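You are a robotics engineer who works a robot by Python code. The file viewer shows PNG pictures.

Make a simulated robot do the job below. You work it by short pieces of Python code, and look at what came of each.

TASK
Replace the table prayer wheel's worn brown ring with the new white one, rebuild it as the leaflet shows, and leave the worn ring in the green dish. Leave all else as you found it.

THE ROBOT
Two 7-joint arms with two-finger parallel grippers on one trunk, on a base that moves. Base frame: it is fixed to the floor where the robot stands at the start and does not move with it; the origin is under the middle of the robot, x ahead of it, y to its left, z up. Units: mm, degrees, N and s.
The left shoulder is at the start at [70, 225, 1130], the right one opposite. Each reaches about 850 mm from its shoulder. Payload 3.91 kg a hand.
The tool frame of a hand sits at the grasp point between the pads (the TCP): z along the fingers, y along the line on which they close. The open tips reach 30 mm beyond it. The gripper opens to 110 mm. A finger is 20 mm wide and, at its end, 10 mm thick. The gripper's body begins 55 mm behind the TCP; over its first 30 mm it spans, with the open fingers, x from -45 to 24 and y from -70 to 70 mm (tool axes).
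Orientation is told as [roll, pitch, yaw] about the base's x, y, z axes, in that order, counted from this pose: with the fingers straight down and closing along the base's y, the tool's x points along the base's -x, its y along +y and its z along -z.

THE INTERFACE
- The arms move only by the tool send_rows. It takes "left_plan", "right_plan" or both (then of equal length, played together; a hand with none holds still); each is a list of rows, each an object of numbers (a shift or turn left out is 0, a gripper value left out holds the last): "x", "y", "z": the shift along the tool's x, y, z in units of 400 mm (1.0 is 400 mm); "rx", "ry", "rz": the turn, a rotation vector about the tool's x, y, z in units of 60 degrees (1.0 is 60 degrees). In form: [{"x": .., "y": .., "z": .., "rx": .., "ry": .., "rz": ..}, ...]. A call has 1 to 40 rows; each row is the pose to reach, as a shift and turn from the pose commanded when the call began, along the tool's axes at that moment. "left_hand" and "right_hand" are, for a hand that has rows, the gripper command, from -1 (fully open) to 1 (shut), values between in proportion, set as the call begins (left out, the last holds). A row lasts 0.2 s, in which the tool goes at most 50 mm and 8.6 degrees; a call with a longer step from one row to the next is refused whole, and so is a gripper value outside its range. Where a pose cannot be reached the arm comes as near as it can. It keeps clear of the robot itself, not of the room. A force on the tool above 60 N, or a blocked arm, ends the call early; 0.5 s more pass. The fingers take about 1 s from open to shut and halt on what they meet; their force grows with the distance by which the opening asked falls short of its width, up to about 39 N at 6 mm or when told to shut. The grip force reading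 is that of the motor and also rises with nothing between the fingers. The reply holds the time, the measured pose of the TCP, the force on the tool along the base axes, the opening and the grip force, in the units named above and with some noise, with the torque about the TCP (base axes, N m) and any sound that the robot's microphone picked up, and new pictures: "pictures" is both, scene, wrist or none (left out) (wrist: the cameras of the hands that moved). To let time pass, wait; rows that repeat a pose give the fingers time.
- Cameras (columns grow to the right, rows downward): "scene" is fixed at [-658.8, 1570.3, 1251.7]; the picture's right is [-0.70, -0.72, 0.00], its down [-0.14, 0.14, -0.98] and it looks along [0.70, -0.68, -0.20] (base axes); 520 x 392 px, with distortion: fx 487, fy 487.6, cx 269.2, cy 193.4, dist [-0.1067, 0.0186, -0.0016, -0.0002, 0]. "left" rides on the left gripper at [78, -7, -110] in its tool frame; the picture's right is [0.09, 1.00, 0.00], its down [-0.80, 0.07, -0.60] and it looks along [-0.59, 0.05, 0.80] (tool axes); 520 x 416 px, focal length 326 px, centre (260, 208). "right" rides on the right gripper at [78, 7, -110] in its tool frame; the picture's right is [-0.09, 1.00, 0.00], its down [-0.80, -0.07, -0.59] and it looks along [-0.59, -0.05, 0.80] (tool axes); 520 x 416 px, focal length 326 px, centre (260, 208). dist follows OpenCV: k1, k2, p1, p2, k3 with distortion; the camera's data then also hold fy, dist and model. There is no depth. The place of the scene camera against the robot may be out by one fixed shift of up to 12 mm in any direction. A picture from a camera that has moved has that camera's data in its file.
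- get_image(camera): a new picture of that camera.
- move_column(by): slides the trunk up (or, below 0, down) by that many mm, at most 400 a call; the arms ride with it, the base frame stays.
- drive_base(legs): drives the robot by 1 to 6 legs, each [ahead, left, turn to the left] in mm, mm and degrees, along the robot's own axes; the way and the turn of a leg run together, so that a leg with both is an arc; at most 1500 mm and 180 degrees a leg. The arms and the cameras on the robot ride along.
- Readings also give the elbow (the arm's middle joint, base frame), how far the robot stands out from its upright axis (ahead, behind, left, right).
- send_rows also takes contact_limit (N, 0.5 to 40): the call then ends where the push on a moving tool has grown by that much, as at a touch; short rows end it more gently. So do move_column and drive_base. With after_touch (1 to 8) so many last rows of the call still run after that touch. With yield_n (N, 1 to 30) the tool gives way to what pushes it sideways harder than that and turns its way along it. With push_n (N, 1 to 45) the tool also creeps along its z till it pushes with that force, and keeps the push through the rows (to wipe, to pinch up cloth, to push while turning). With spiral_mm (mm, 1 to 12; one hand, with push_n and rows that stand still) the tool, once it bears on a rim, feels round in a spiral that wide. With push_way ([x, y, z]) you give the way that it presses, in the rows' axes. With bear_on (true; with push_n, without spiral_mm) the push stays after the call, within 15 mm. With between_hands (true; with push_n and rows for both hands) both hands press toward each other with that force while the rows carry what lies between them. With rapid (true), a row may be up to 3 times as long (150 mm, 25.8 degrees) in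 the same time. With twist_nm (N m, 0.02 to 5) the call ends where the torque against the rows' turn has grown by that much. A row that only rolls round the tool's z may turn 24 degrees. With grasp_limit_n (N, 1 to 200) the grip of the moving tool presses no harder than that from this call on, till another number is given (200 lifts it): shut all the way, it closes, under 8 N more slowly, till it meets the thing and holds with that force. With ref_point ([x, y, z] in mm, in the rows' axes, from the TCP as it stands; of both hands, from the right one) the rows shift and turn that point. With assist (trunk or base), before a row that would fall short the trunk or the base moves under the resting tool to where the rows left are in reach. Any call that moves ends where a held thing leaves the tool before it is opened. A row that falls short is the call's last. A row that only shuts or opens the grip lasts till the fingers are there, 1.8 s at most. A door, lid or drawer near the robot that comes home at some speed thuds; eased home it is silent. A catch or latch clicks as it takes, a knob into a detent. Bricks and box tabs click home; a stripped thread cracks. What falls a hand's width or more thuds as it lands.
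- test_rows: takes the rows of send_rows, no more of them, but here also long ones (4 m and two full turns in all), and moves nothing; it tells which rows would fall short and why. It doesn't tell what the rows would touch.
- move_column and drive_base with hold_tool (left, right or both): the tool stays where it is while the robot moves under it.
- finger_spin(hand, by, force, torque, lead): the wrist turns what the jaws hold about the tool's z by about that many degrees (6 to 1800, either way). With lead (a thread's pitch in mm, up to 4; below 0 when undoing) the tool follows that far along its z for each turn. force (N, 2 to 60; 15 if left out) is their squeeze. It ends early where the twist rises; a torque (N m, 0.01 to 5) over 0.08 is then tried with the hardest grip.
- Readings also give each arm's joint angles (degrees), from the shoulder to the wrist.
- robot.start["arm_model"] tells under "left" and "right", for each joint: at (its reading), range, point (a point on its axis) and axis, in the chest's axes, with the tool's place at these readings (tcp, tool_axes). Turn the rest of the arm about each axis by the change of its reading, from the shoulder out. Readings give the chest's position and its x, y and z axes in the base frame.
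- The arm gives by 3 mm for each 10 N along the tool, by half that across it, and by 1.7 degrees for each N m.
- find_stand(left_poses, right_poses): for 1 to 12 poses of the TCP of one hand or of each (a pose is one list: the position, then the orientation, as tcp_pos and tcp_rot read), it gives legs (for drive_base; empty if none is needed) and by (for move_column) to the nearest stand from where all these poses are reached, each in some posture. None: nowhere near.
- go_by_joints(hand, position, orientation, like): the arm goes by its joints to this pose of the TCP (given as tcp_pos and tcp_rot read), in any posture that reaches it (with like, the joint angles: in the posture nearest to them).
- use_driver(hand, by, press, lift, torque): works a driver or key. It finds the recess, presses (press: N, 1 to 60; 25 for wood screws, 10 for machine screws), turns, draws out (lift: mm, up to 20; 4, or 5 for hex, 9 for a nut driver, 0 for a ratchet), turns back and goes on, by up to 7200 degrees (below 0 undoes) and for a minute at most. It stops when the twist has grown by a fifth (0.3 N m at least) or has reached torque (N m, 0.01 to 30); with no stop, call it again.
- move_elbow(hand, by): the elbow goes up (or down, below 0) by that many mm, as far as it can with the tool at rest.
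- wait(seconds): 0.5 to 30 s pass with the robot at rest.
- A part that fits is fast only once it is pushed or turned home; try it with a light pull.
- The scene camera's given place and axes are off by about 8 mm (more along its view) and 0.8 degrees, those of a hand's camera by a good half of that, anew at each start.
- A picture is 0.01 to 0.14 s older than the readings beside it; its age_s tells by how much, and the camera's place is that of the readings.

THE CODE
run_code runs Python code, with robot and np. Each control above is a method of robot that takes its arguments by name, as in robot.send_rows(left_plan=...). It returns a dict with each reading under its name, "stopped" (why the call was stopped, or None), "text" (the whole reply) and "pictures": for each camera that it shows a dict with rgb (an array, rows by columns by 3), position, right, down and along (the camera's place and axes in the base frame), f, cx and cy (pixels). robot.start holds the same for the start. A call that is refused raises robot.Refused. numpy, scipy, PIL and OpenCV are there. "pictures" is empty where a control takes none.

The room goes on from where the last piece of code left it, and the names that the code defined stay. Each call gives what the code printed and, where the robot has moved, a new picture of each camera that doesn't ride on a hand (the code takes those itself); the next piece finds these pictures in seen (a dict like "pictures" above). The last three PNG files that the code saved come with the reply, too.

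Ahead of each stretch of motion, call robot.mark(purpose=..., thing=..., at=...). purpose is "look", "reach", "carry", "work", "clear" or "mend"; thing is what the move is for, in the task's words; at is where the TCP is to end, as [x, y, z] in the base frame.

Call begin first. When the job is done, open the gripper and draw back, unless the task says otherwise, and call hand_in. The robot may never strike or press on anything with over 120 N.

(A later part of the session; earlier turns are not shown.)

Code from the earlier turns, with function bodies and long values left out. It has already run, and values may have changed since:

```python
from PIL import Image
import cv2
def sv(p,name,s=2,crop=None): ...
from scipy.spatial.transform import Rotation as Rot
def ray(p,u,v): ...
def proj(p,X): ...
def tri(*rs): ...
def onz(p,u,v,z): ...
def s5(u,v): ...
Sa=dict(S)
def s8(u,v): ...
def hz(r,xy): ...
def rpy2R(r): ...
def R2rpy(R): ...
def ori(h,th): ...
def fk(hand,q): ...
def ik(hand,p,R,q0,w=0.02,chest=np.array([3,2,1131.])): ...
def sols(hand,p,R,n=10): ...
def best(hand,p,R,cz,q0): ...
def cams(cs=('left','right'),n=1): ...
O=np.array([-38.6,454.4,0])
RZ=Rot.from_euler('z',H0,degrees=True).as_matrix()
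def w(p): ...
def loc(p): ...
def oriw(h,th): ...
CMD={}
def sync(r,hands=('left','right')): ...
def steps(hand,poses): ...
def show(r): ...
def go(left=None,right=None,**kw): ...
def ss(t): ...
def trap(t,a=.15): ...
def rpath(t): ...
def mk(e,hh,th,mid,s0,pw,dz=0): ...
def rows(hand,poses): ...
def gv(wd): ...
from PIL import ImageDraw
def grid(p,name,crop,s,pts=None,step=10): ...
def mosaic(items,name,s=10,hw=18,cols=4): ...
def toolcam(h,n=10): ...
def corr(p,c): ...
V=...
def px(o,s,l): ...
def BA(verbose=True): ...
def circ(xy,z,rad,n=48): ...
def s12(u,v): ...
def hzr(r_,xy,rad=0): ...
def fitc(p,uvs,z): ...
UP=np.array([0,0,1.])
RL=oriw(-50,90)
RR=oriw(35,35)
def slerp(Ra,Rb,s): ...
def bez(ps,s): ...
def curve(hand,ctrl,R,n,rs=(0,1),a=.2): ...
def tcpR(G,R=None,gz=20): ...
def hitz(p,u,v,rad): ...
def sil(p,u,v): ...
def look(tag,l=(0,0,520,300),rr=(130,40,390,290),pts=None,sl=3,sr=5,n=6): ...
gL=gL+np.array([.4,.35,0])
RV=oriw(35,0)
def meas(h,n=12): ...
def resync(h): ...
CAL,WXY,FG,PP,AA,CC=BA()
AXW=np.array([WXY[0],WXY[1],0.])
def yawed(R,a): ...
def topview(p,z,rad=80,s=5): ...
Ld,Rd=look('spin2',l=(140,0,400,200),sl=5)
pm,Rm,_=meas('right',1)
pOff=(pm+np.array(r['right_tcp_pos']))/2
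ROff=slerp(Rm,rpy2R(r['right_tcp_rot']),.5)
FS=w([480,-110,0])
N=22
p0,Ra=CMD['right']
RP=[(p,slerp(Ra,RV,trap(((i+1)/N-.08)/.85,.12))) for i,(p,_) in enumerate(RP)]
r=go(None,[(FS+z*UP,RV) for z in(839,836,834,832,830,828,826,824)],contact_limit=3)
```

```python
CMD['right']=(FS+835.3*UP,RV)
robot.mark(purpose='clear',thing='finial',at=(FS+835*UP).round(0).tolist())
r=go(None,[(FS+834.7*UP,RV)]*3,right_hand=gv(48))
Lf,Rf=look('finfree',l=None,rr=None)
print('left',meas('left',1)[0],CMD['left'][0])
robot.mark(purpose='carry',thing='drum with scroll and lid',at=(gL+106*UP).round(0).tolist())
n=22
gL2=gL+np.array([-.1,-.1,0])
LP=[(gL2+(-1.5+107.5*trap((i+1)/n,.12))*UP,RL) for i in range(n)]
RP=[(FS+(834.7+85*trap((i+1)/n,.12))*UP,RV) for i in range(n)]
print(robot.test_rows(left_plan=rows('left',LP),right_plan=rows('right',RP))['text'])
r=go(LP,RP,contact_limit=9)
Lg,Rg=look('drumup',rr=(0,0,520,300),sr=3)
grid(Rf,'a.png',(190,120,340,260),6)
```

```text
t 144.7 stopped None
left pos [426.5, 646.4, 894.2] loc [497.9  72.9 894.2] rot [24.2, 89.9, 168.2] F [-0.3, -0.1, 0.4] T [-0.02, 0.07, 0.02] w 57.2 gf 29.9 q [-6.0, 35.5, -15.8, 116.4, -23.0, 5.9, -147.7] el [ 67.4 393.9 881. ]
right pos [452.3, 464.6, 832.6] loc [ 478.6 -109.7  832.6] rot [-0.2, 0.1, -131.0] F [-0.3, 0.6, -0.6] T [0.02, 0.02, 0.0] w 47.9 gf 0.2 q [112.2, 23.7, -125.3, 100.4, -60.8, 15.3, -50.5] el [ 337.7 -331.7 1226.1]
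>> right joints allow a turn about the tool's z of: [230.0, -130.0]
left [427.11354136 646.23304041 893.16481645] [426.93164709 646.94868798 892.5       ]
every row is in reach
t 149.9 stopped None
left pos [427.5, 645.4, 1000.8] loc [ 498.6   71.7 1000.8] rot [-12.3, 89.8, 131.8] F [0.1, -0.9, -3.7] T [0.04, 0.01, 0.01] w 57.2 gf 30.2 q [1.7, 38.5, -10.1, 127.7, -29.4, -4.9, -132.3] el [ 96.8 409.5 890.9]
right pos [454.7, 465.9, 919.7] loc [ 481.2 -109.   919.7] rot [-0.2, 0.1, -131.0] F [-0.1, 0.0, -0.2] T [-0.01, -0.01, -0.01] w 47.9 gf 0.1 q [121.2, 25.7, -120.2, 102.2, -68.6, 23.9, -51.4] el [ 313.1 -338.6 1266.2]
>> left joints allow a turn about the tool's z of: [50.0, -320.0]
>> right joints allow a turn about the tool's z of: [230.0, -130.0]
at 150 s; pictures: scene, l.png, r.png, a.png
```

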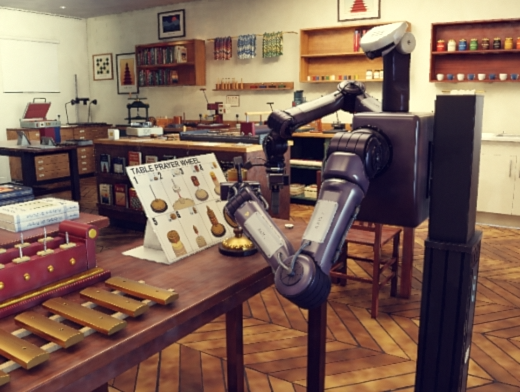

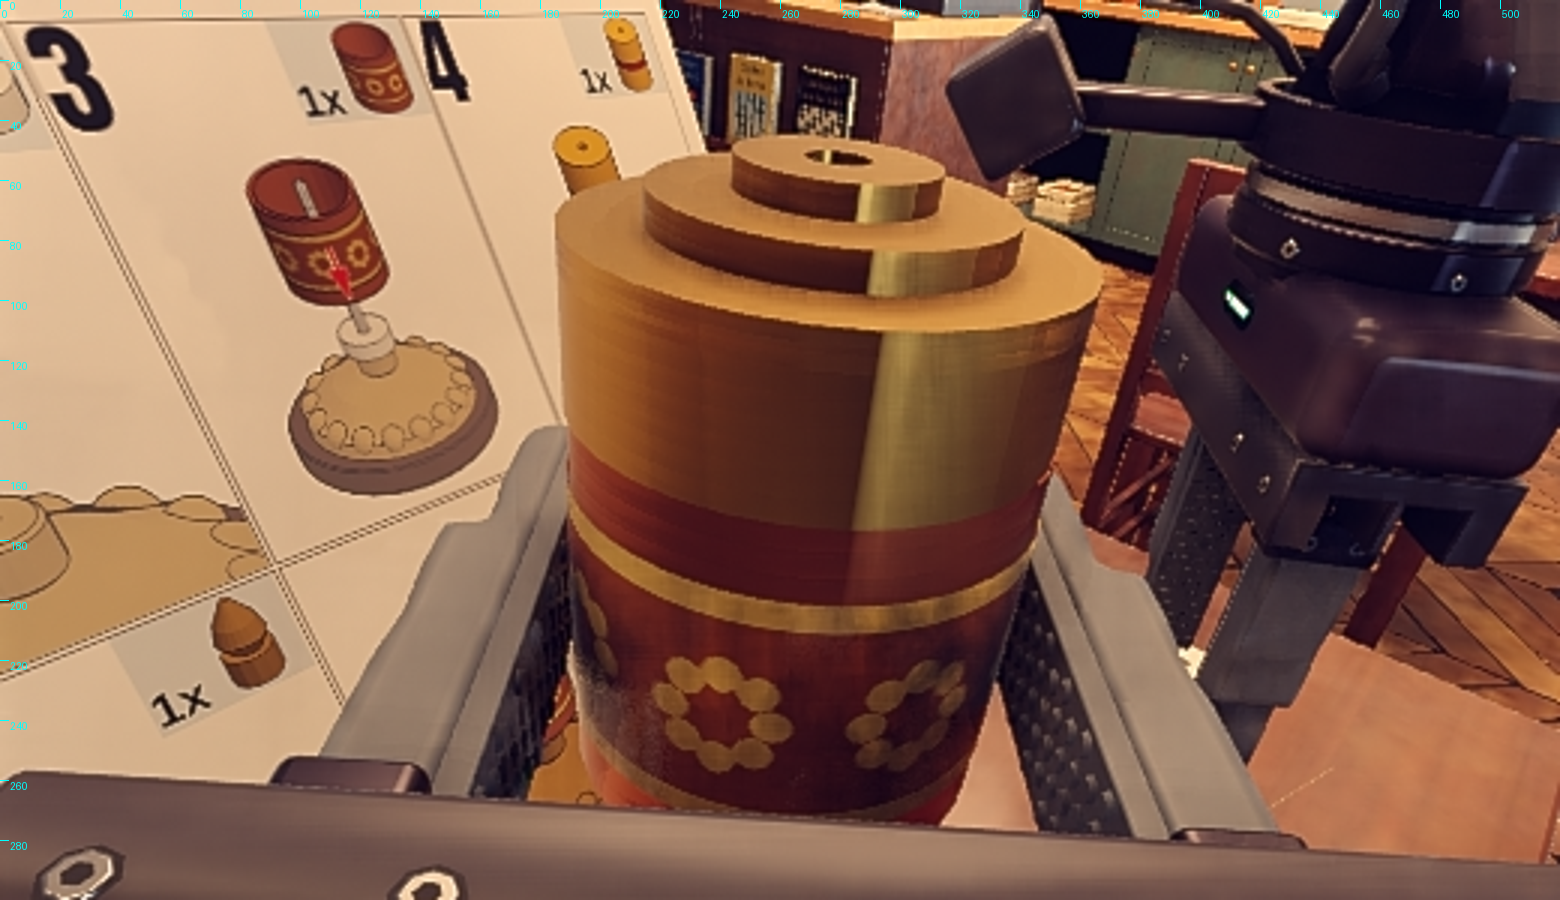

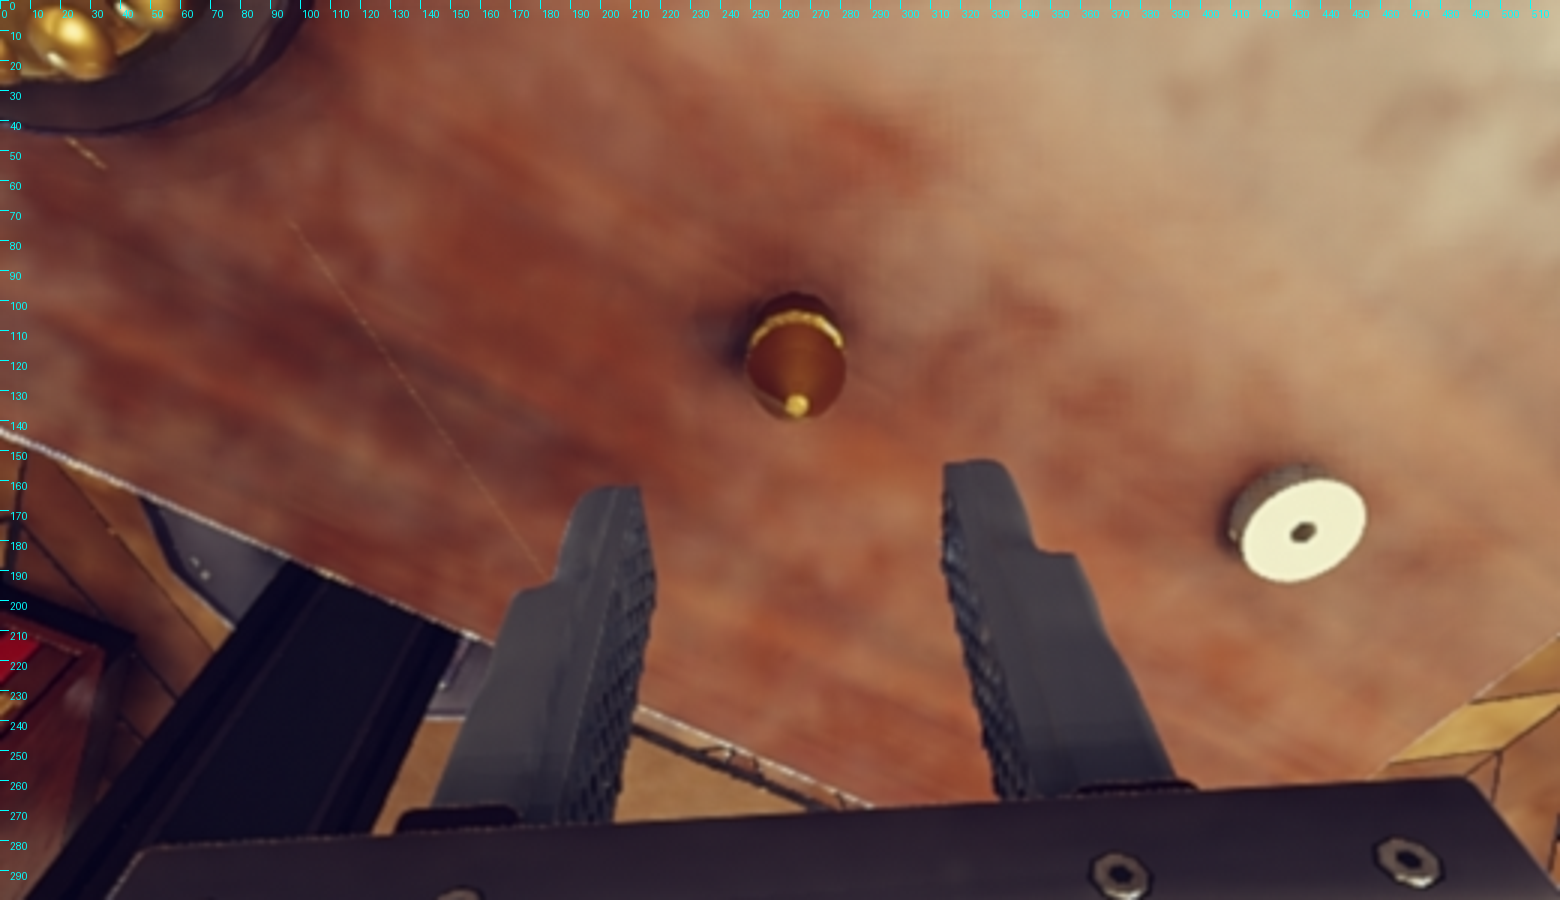

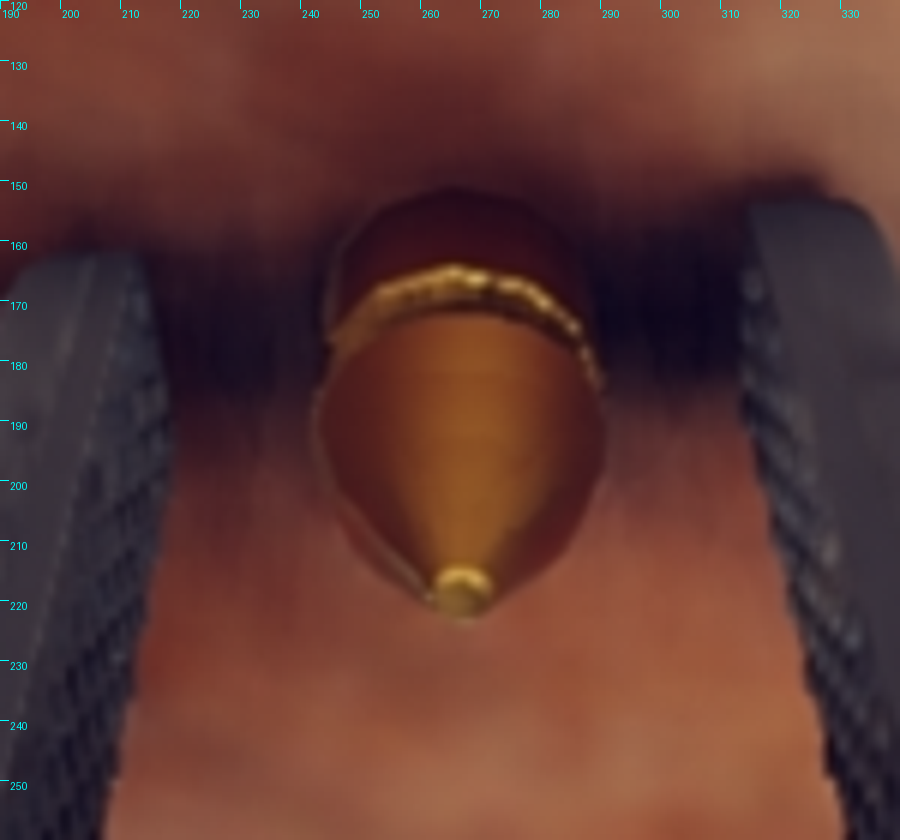

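```python
Sn=corr(cams(('scene',),8)['scene'],CAL['scene']);grid(Sn,'a.png',(205,175,305,270),9,proj(Sn,circ(WXY,817,61.5)))
pUp=CMD['left'][0].copy()
park=w([505,218,1000])
n=18
LP=curve('left',[park],RL,13,a=.4);LP+= [LP[-1]]*(n-13)
Gold=AXW+872*UP
hov=tcpR(Gold)-30*RR[:,2]
RP=curve('right',[w([450,-70,945]),hov-60*RR[:,2]-25*UP,hov],RR,n,(0,.8),a=.3)
for (p,R),(q,Q) in zip(LP,RP):
    g=[q+Q@[0,y,30] for y in(-24,24)];cam=q+Q@[78,7,-110]
    print(loc(q).round(0),[round(np.linalg.norm((x-AXW)[:2])) for x in g],round(g[0][2]),'cam-drum',round(np.linalg.norm((cam-p)[:2])),round(cam[2]))
print(steps('right',RP),robot.test_rows(left_plan=rows('left',LP),right_plan=rows('right',RP))['text'])
```

```text
[ 479. -109.  920.] [162, 197] 890 cam-drum 153 1030
[ 477. -106.  922.] [160, 195] 892 cam-drum 155 1032
[ 474. -101.  924.] [155, 189] 894 cam-drum 158 1035
[470. -93. 927.] [148, 181] 897 cam-drum 162 1040
[466. -82. 930.] [138, 170] 900 cam-drum 169 1046
[463. -69. 933.] [126, 156] 903 cam-drum 178 1054
[460. -56. 934.] [112, 141] 905 cam-drum 188 1060
[458. -42. 935.] [98, 126] 907 cam-drum 199 1065
[458. -28. 935.] [85, 111] 908 cam-drum 208 1067
[458. -14. 934.] [71, 95] 908 cam-drum 214 1068
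[458.   0. 933.] [59, 80] 907 cam-drum 215 1067
[460.  14. 930.] [48, 66] 905 cam-drum 210 1065
[464.  27. 927.] [40, 52] 902 cam-drum 199 1062
[468.  38. 923.] [34, 41] 898 cam-drum 189 1058
[472.  45. 919.] [31, 34] 894 cam-drum 181 1054
[475.  49. 916.] [28, 29] 891 cam-drum 176 1051
[478.  51. 914.] [27, 27] 889 cam-drum 173 1049
[479.  52. 913.] [27, 27] 888 cam-drum 173 1048
(np.float64(14.09503621229762), np.float64(5.179436422202623)) every row is in reach
at 150 s; pictures: scene, a.png
```

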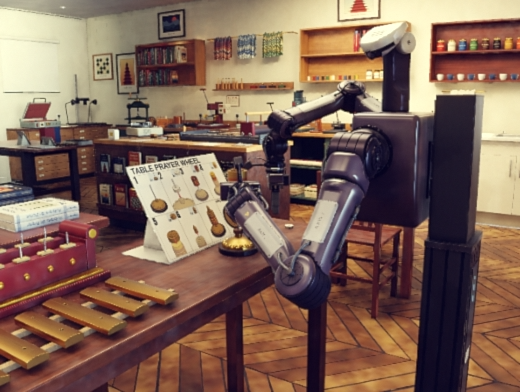

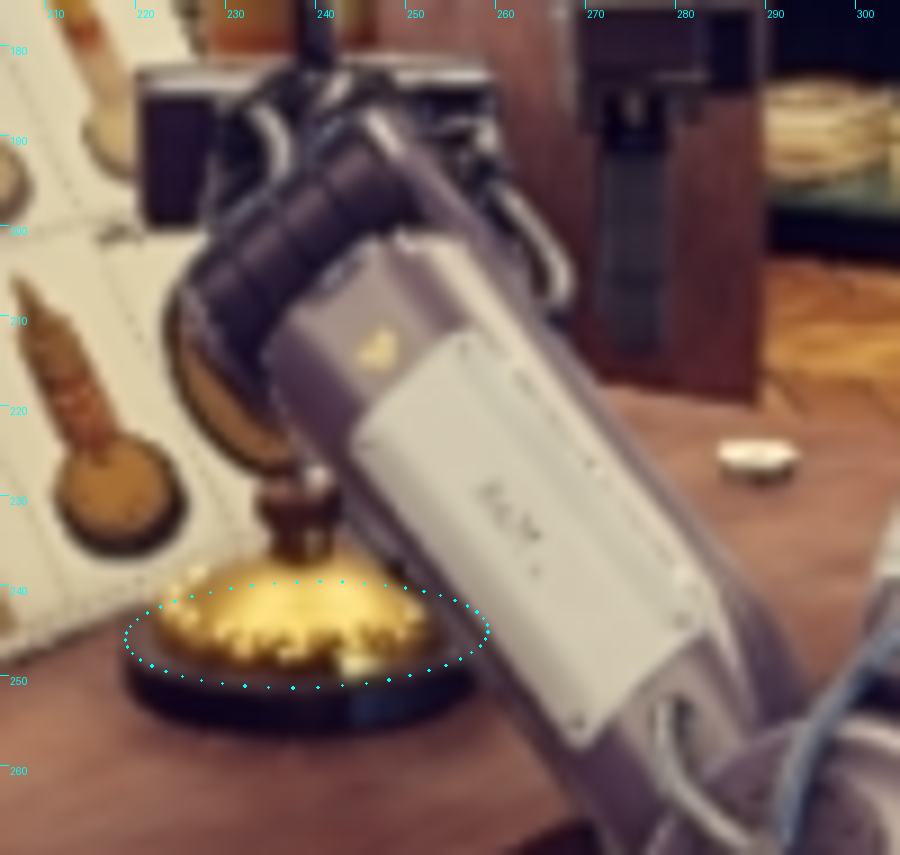

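```python
robot.mark(purpose='reach',thing='worn brown ring',at=tcpR(Gold).round(0).tolist())
r=go(LP,RP)
mod=np.vstack([circ(WXY,z,rad) for z,rad in [(868.5,15),(817,61.4),(961.5,2)]])
Lh,Rh=look('hov',pts=mod,rr=(180,60,360,260),sr=7)
```

```text
t 154.4 stopped None
left pos [398.8, 788.8, 1001.9] loc [ 505.7  217.8 1001.9] rot [4.0, 89.9, 148.0] F [-0.7, 0.0, -3.2] T [0.03, 0.03, 0.0] w 57.2 gf 30.3 q [-12.3, 49.8, 15.2, 120.5, -34.9, 18.9, -125.6] el [ 50.4 460.5 940. ]
right pos [411.3, 623.3, 912.5] loc [477.5  54.2 912.5] rot [-0.1, 35.2, -130.9] F [-0.4, 0.1, 0.0] T [-0.01, -0.01, 0.01] w 47.9 gf 0.0 q [114.2, 18.1, -113.1, 114.0, -49.0, -15.8, -30.9] el [ 339.8 -299.9 1242.6]
>> left joints allow a turn about the tool's z of: [60.0, -310.0]
>> right joints allow a turn about the tool's z of: [220.0, -160.0]
at 154 s; pictures: scene, l.png, r.png
```

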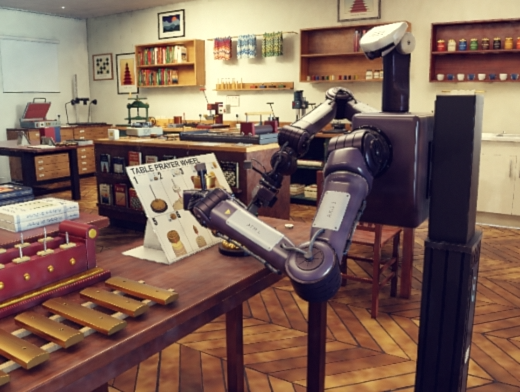

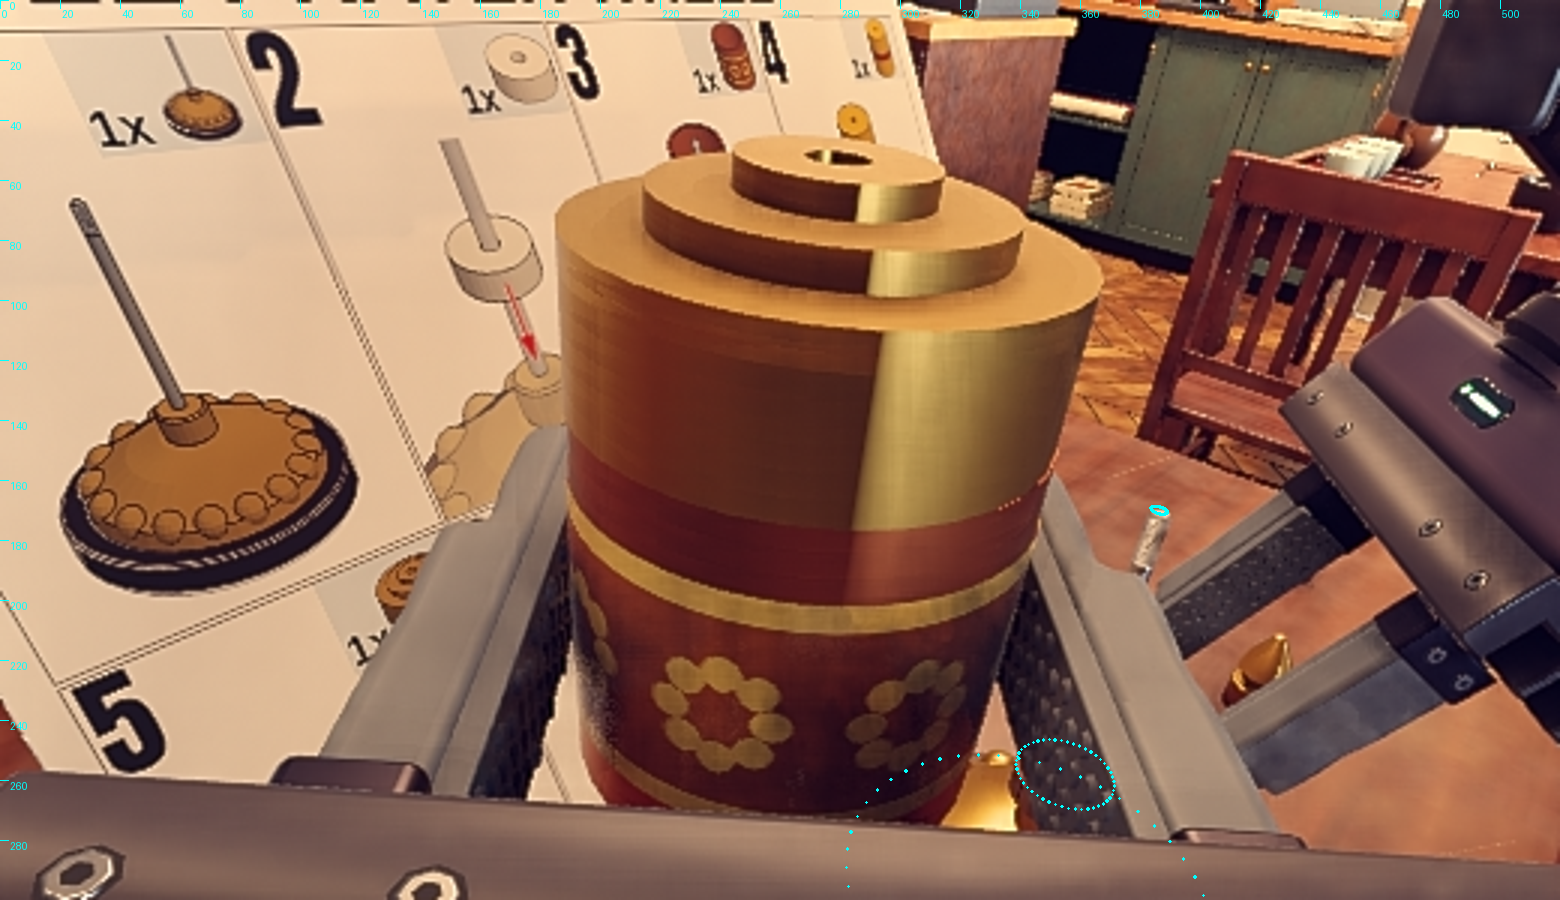

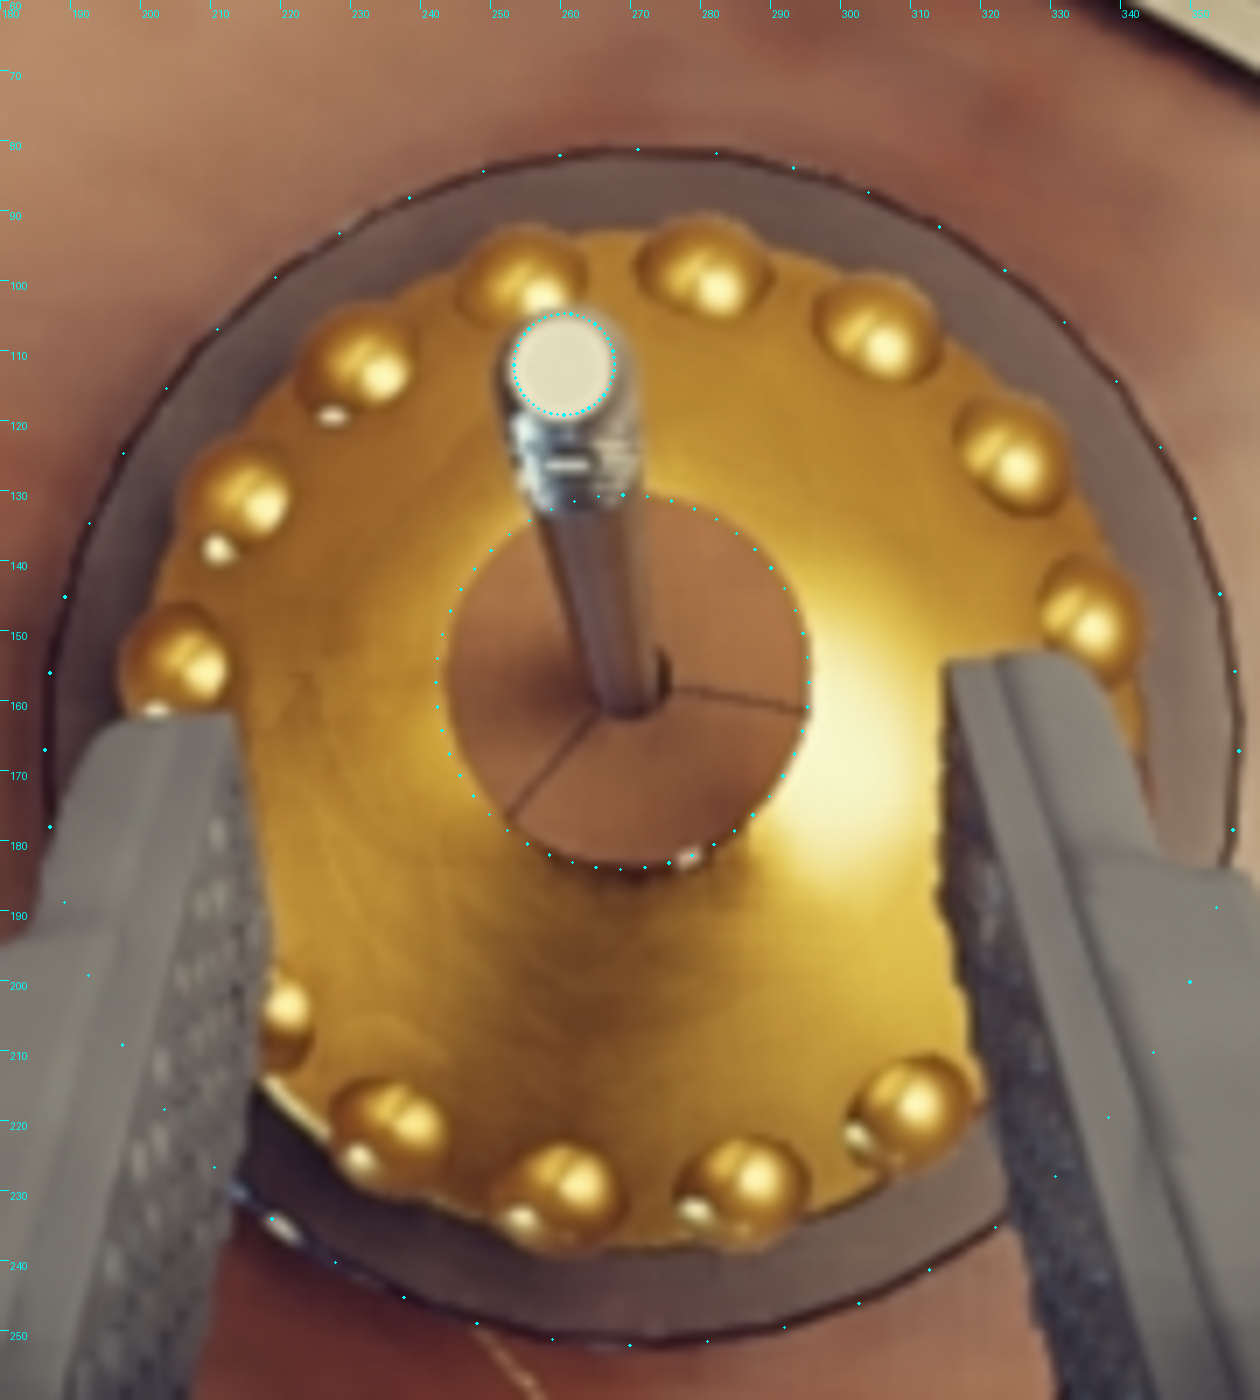

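```python
pm,Rm,_=meas('right',1);print('meas-cmd',(pm-CMD['right'][0]).round(2),Rot.from_matrix(Rm@CMD['right'][1].T).as_rotvec(degrees=True).round(2),'read-cmd',(np.array(r['right_tcp_pos'])-CMD['right'][0]).round(2))
CMD['right']=(.7*pm+.3*np.array(r['right_tcp_pos']),CMD['right'][1])
Gold=AXW+871*UP
r=go(None,curve('right',[tcpR(Gold)],RR,4,a=.35))
r=go(None,[CMD['right']]*3,right_hand=1,grasp_limit_n=12)
pm,Rm,_=meas('right',1);print('meas-cmd',(pm-CMD['right'][0]).round(2))
Li,Ri=look('oldgrip',l=None,pts=mod,rr=(180,90,360,260),sr=7)
```

```text
meas-cmd [-1.68  1.44 -0.9 ] [ 0.22 -0.15  0.03] read-cmd [-1.62  1.86 -0.46]
t 155.8 stopped None
left pos [398.6, 788.7, 1002.0] loc [ 505.5  217.7 1002. ] rot [6.2, 89.9, 150.3] F [0.1, 0.0, -3.8] T [0.02, 0.03, -0.01] w 57.2 gf 29.8 q [-12.3, 49.8, 15.3, 120.6, -34.9, 18.9, -125.6] el [ 50.4 460.5 940. ]
right pos [425.0, 635.3, 887.1] loc [493.7  62.5 887.1] rot [-0.1, 35.2, -130.9] F [0.7, 0.0, -0.2] T [-0.02, -0.01, 0.01] w 47.9 gf 0.1 q [110.5, 15.7, -115.2, 109.2, -46.0, -17.3, -34.1] el [ 349.1 -289.4 1223.5]
>> right joints allow a turn about the tool's z of: [230.0, -160.0]
t 158.9 stopped None
left pos [398.6, 788.7, 1002.0] loc [ 505.5  217.7 1002. ] rot [6.7, 89.9, 150.7] F [-0.4, 0.0, -3.9] T [0.04, 0.01, 0.02] w 57.2 gf 29.6 q [-12.3, 49.8, 15.2, 120.6, -34.9, 18.9, -125.6] el [ 50.4 460.5 940. ]
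right pos [425.2, 635.0, 887.5] loc [493.8  62.2 887.5] rot [0.1, 34.9, -130.8] F [-1.4, 0.2, 0.4] T [0.01, 0.0, 0.02] w 28.6 gf 10.8 q [110.5, 15.8, -115.1, 109.1, -46.2, -16.9, -34.3] el [ 349.1 -289.4 1223.5]
>> right joints allow a turn about the tool's z of: [230.0, -160.0]
meas-cmd [ 0.24 -0.07  0.08]
at 159 s; pictures: scene, r.png
```

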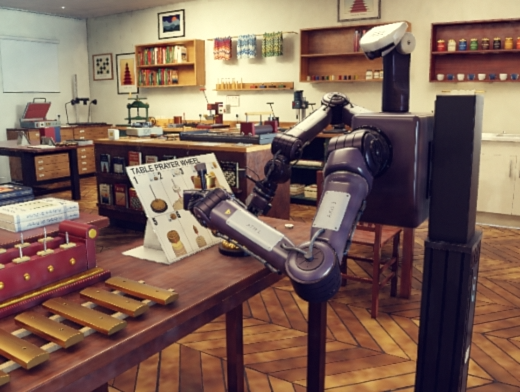

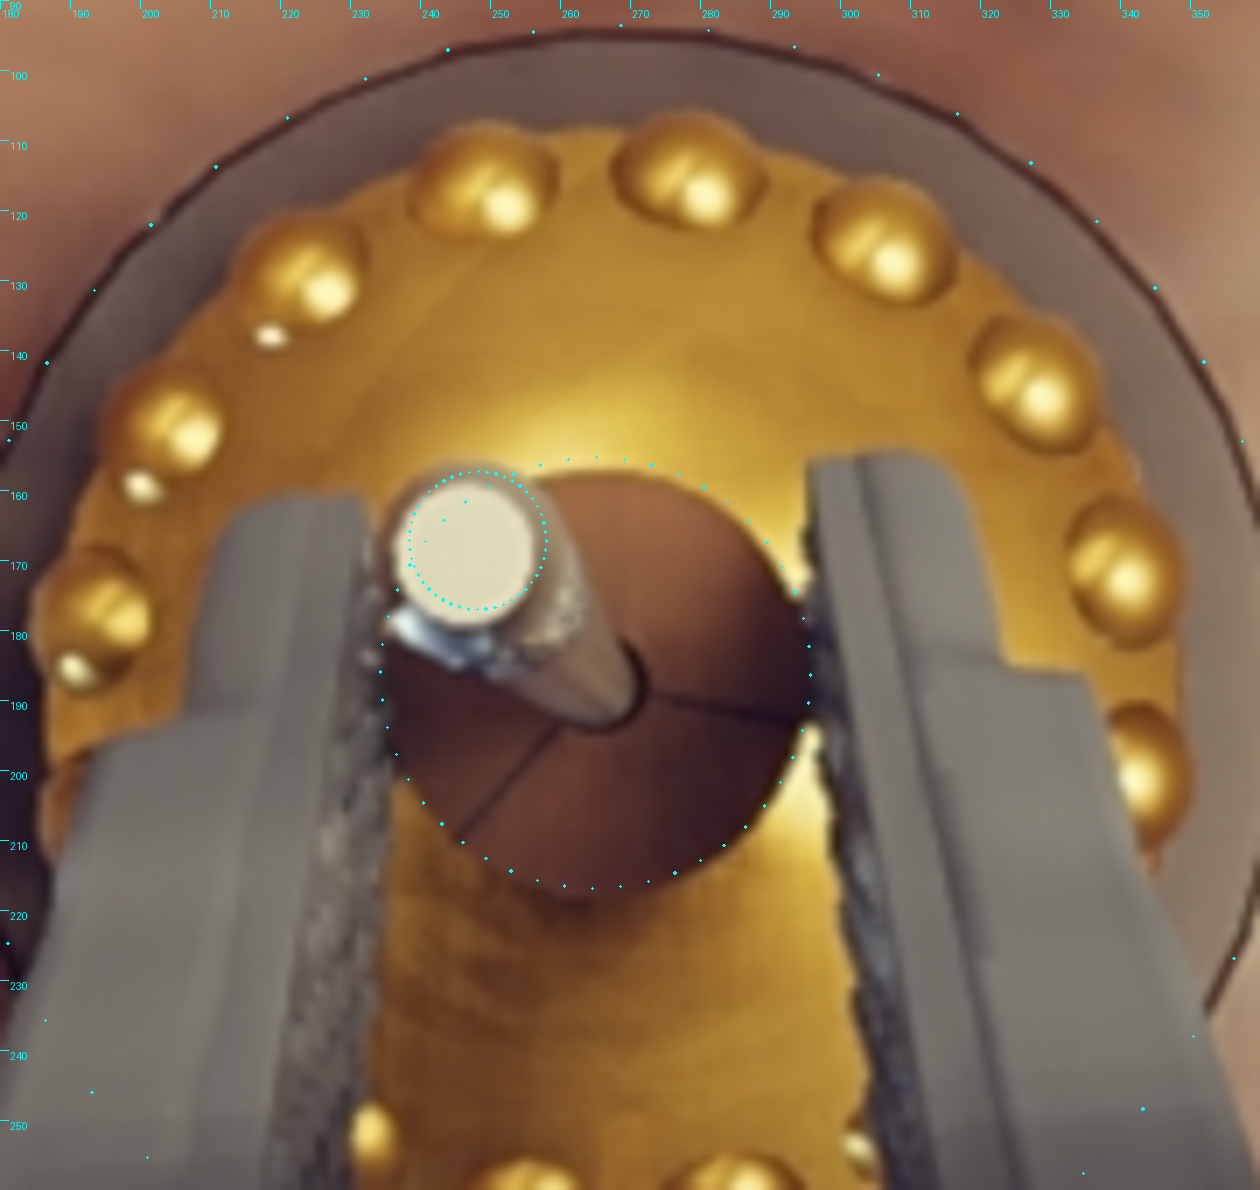

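```python
cv_={k:corr(p,CAL[h]) for k,(p,h) in V.items()}
def planview(p,z,c,hw=130,s=3):
    g=np.arange(-hw,hw,1/s);X,Y=np.meshgrid(g,g)
    Pl=np.stack([c[0]-Y.ravel(),c[1]-X.ravel(),np.full(X.size,z)],1)@RZ.T+O
    uv=proj(p,Pl).reshape(*X.shape,2).astype(np.float32)-.5
    im=Image.fromarray(cv2.remap(np.clip(p['rgb'],0,255).astype(np.uint8),uv[...,0],uv[...,1],cv2.INTER_CUBIC));d=ImageDraw.Draw(im)
    for x in range(int((c[0]-hw)//20*20)+20,int(c[0]+hw),20): yy=(c[0]-x+hw)*s;d.line([(0,yy),(8,yy)],fill='cyan');d.text((10,yy-5),str(x),fill='cyan')
    for y in range(int((c[1]-hw)//20*20)+20,int(c[1]+hw),20): xx=(c[1]-y+hw)*s;d.line([(xx,0),(xx,8)],fill='cyan');d.text((xx-10,10),str(y),fill='cyan')
    return np.array(im)
c=(720,-270)
Image.fromarray(np.vstack([np.hstack([planview(cv_[k],820,c,s=2.4) for k in ks]) for ks in (('L0','R0'),('R2','L2'))])).save('a.png')
grid(Sa,'b.png',(235,200,275,230),20)
```

```text
at 159 s; pictures: a.png, b.png
```

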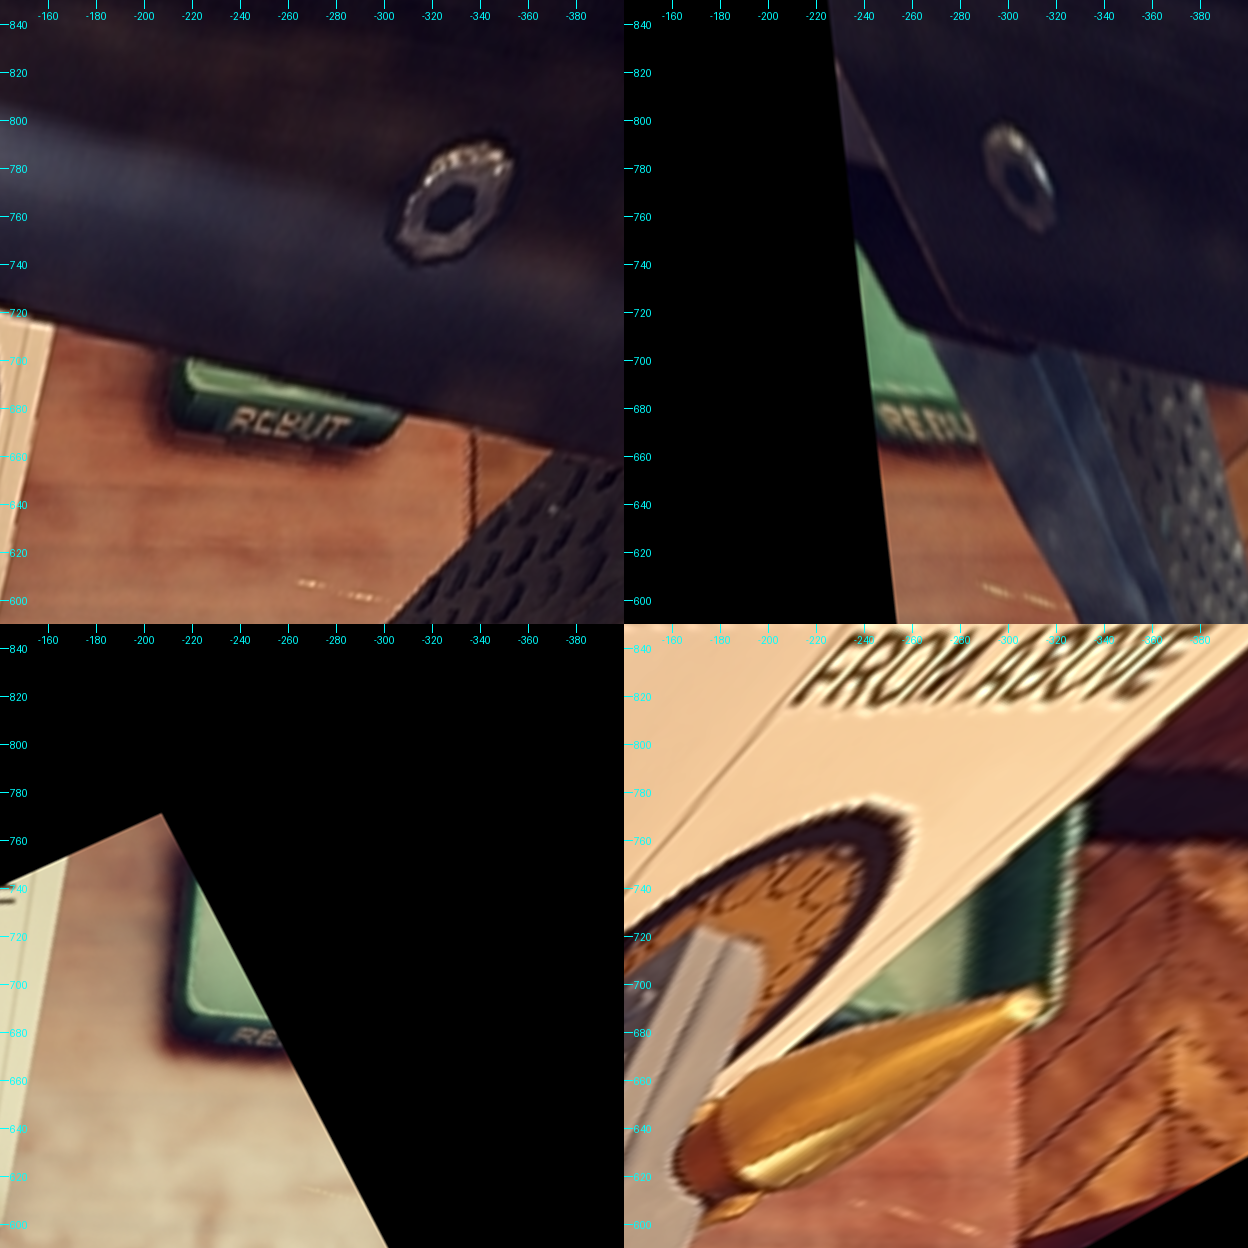

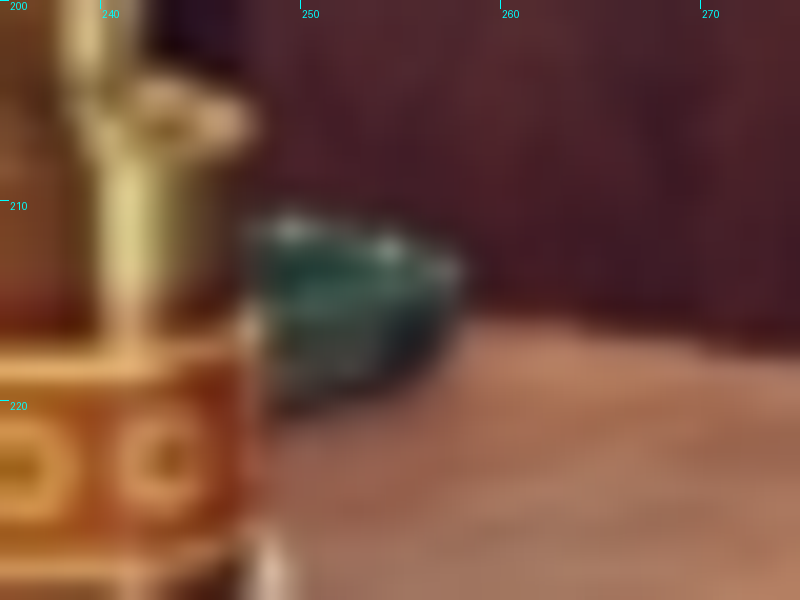

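```python
RD=oriw(0,35)
robot.mark(purpose='carry',thing='worn brown ring',at=tcpR(w([730,-266,820]),RD).round(0).tolist())
p0=CMD['right'][0];n=20
r=go(None,[(p0+113*trap((i+1)/n,.12)*UP,RR) for i in range(n)],contact_limit=8)
Lj,Rj=look('oldup',l=(330,120,480,260),sl=7,pts=mod,rr=(180,90,360,260),sr=7)
if not r['stopped']:
    N=18
    RP=curve('right',[tcpR(w([505,-150,1000])),tcpR(w([600,-290,950]),RD),tcpR(w([722,-266,862]),RD)],RD,N,(0.05,.85),a=.3)
    for q,Q in RP[::2]: print(loc(q+Q@[0,0,20]).round(0),[loc(q+Q@[24,y,-55]).round(0).tolist() for y in(-70,70)])
    print(steps('right',RP),robot.test_rows(right_plan=rows('right',RP))['text'])
```

```text
t 164.1 stopped None
left pos [398.6, 788.8, 1002.0] loc [ 505.5  217.8 1002. ] rot [4.5, 89.9, 148.6] F [0.3, 0.3, -3.9] T [0.07, 0.03, 0.01] w 57.2 gf 30.2 q [-12.3, 49.8, 15.2, 120.6, -34.9, 18.9, -125.6] el [ 50.4 460.5 940. ]
right pos [426.8, 632.9, 1000.2] loc [ 494.9   59.7 1000.2] rot [0.1, 34.9, -130.8] F [0.0, -0.1, 0.0] T [0.01, -0.03, 0.0] w 27.9 gf 10.5 q [121.8, 18.9, -105.7, 109.9, -55.9, -3.3, -30.8] el [ 319.9 -306.  1279.3]
>> right joints allow a turn about the tool's z of: [210.0, -170.0]
[502.  65. 984.] [[443.0, 109.0, 1060.0], [523.0, -6.0, 1060.0]]
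[503.  37. 986.] [[444.0, 81.0, 1061.0], [524.0, -34.0, 1061.0]]
[509. -19. 987.] [[452.0, 27.0, 1062.0], [527.0, -91.0, 1062.0]]
[525. -94. 983.] [[475.0, -40.0, 1058.0], [533.0, -167.0, 1058.0]]
[ 553. -165.  970.] [[513.0, -103.0, 1045.0], [548.0, -239.0, 1045.0]]
[ 595. -225.  946.] [[566.0, -157.0, 1022.0], [578.0, -296.0, 1022.0]]
[ 651. -261.  911.] [[627.0, -191.0, 987.0], [628.0, -331.0, 987.0]]
[ 696. -269.  880.] [[673.0, -199.0, 955.0], [673.0, -339.0, 955.0]]
[ 719. -266.  864.] [[696.0, -196.0, 939.0], [696.0, -336.0, 939.0]]
(np.float64(37.82226834089689), np.float64(5.187781533009297)) every row is in reach
at 164 s; pictures: scene, l.png, r.png
```

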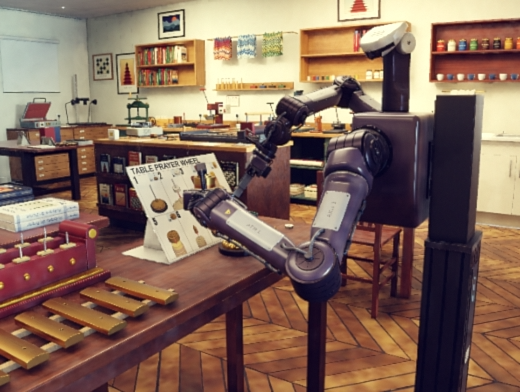

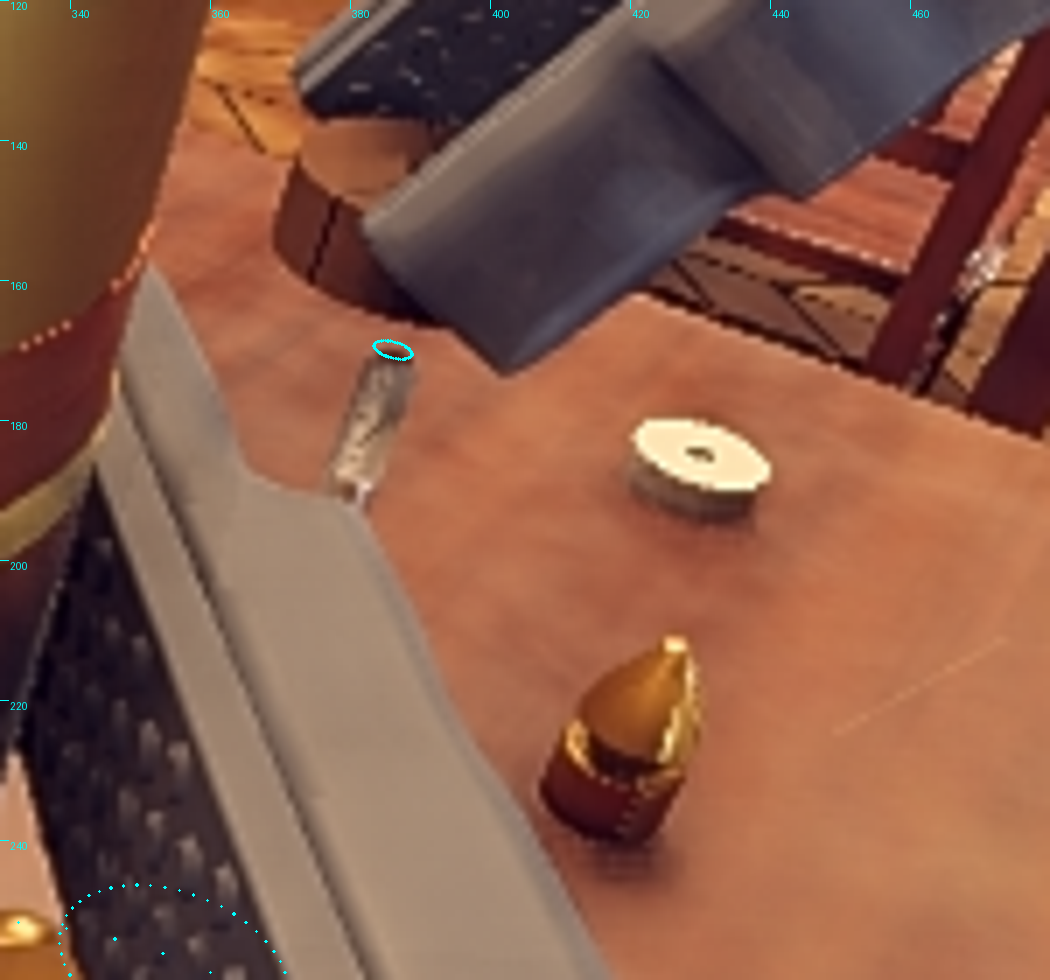

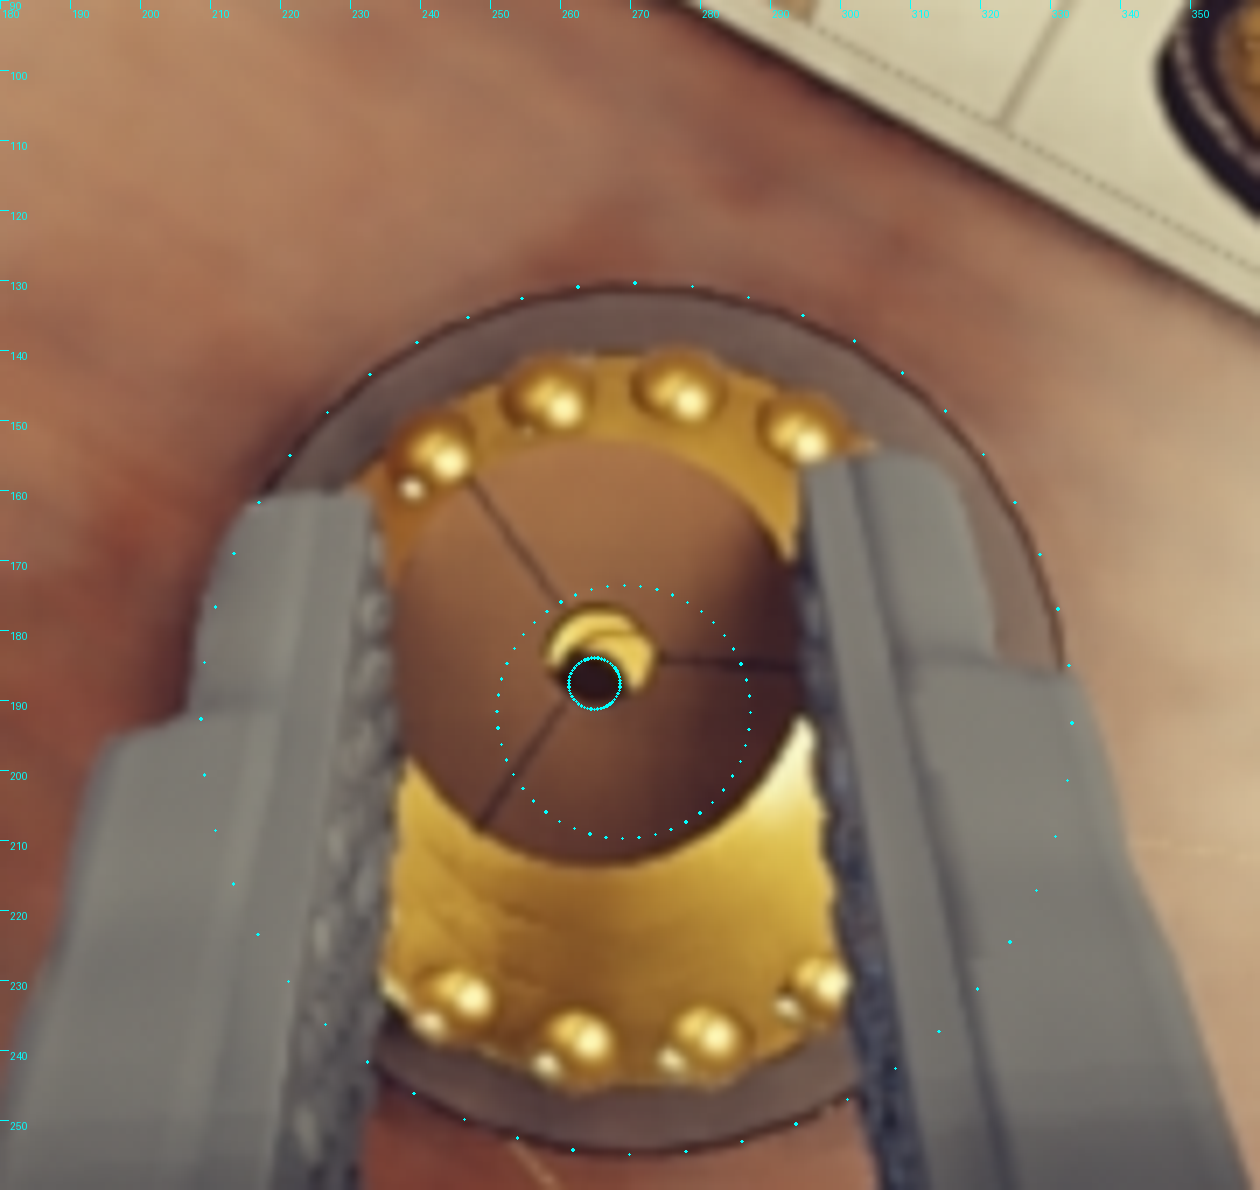

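```python
r=go(None,RP)
Lk,Rk=look('dish',l=None,rr=(0,0,520,300),sr=3)
Image.fromarray(planview(Rk,822,(730,-266),hw=100,s=4)).save('a.png')
```

```text
t 168.3 stopped None
left pos [398.1, 787.3, 1001.6] loc [ 504.6  216.5 1001.6] rot [-2.3, 89.8, 141.7] F [-0.8, -0.7, -4.0] T [0.03, 0.06, 0.0] w 57.2 gf 29.5 q [-12.6, 49.7, 15.3, 120.5, -34.8, 19.1, -125.9] el [ 47.6 456.8 941.2]
right pos [717.3, 367.1, 878.4] loc [ 711.9 -268.8  878.4] rot [0.1, 34.9, -165.6] F [0.7, 0.0, 0.1] T [0.01, 0.01, -0.03] w 27.9 gf 10.0 q [105.2, 37.2, -123.3, 74.0, -42.3, -4.0, -50.3] el [ 315.2 -392.3 1185.6]
>> right joints allow a turn about the tool's z of: [360.0, -130.0]
at 168 s; pictures: scene, r.png, a.png
```

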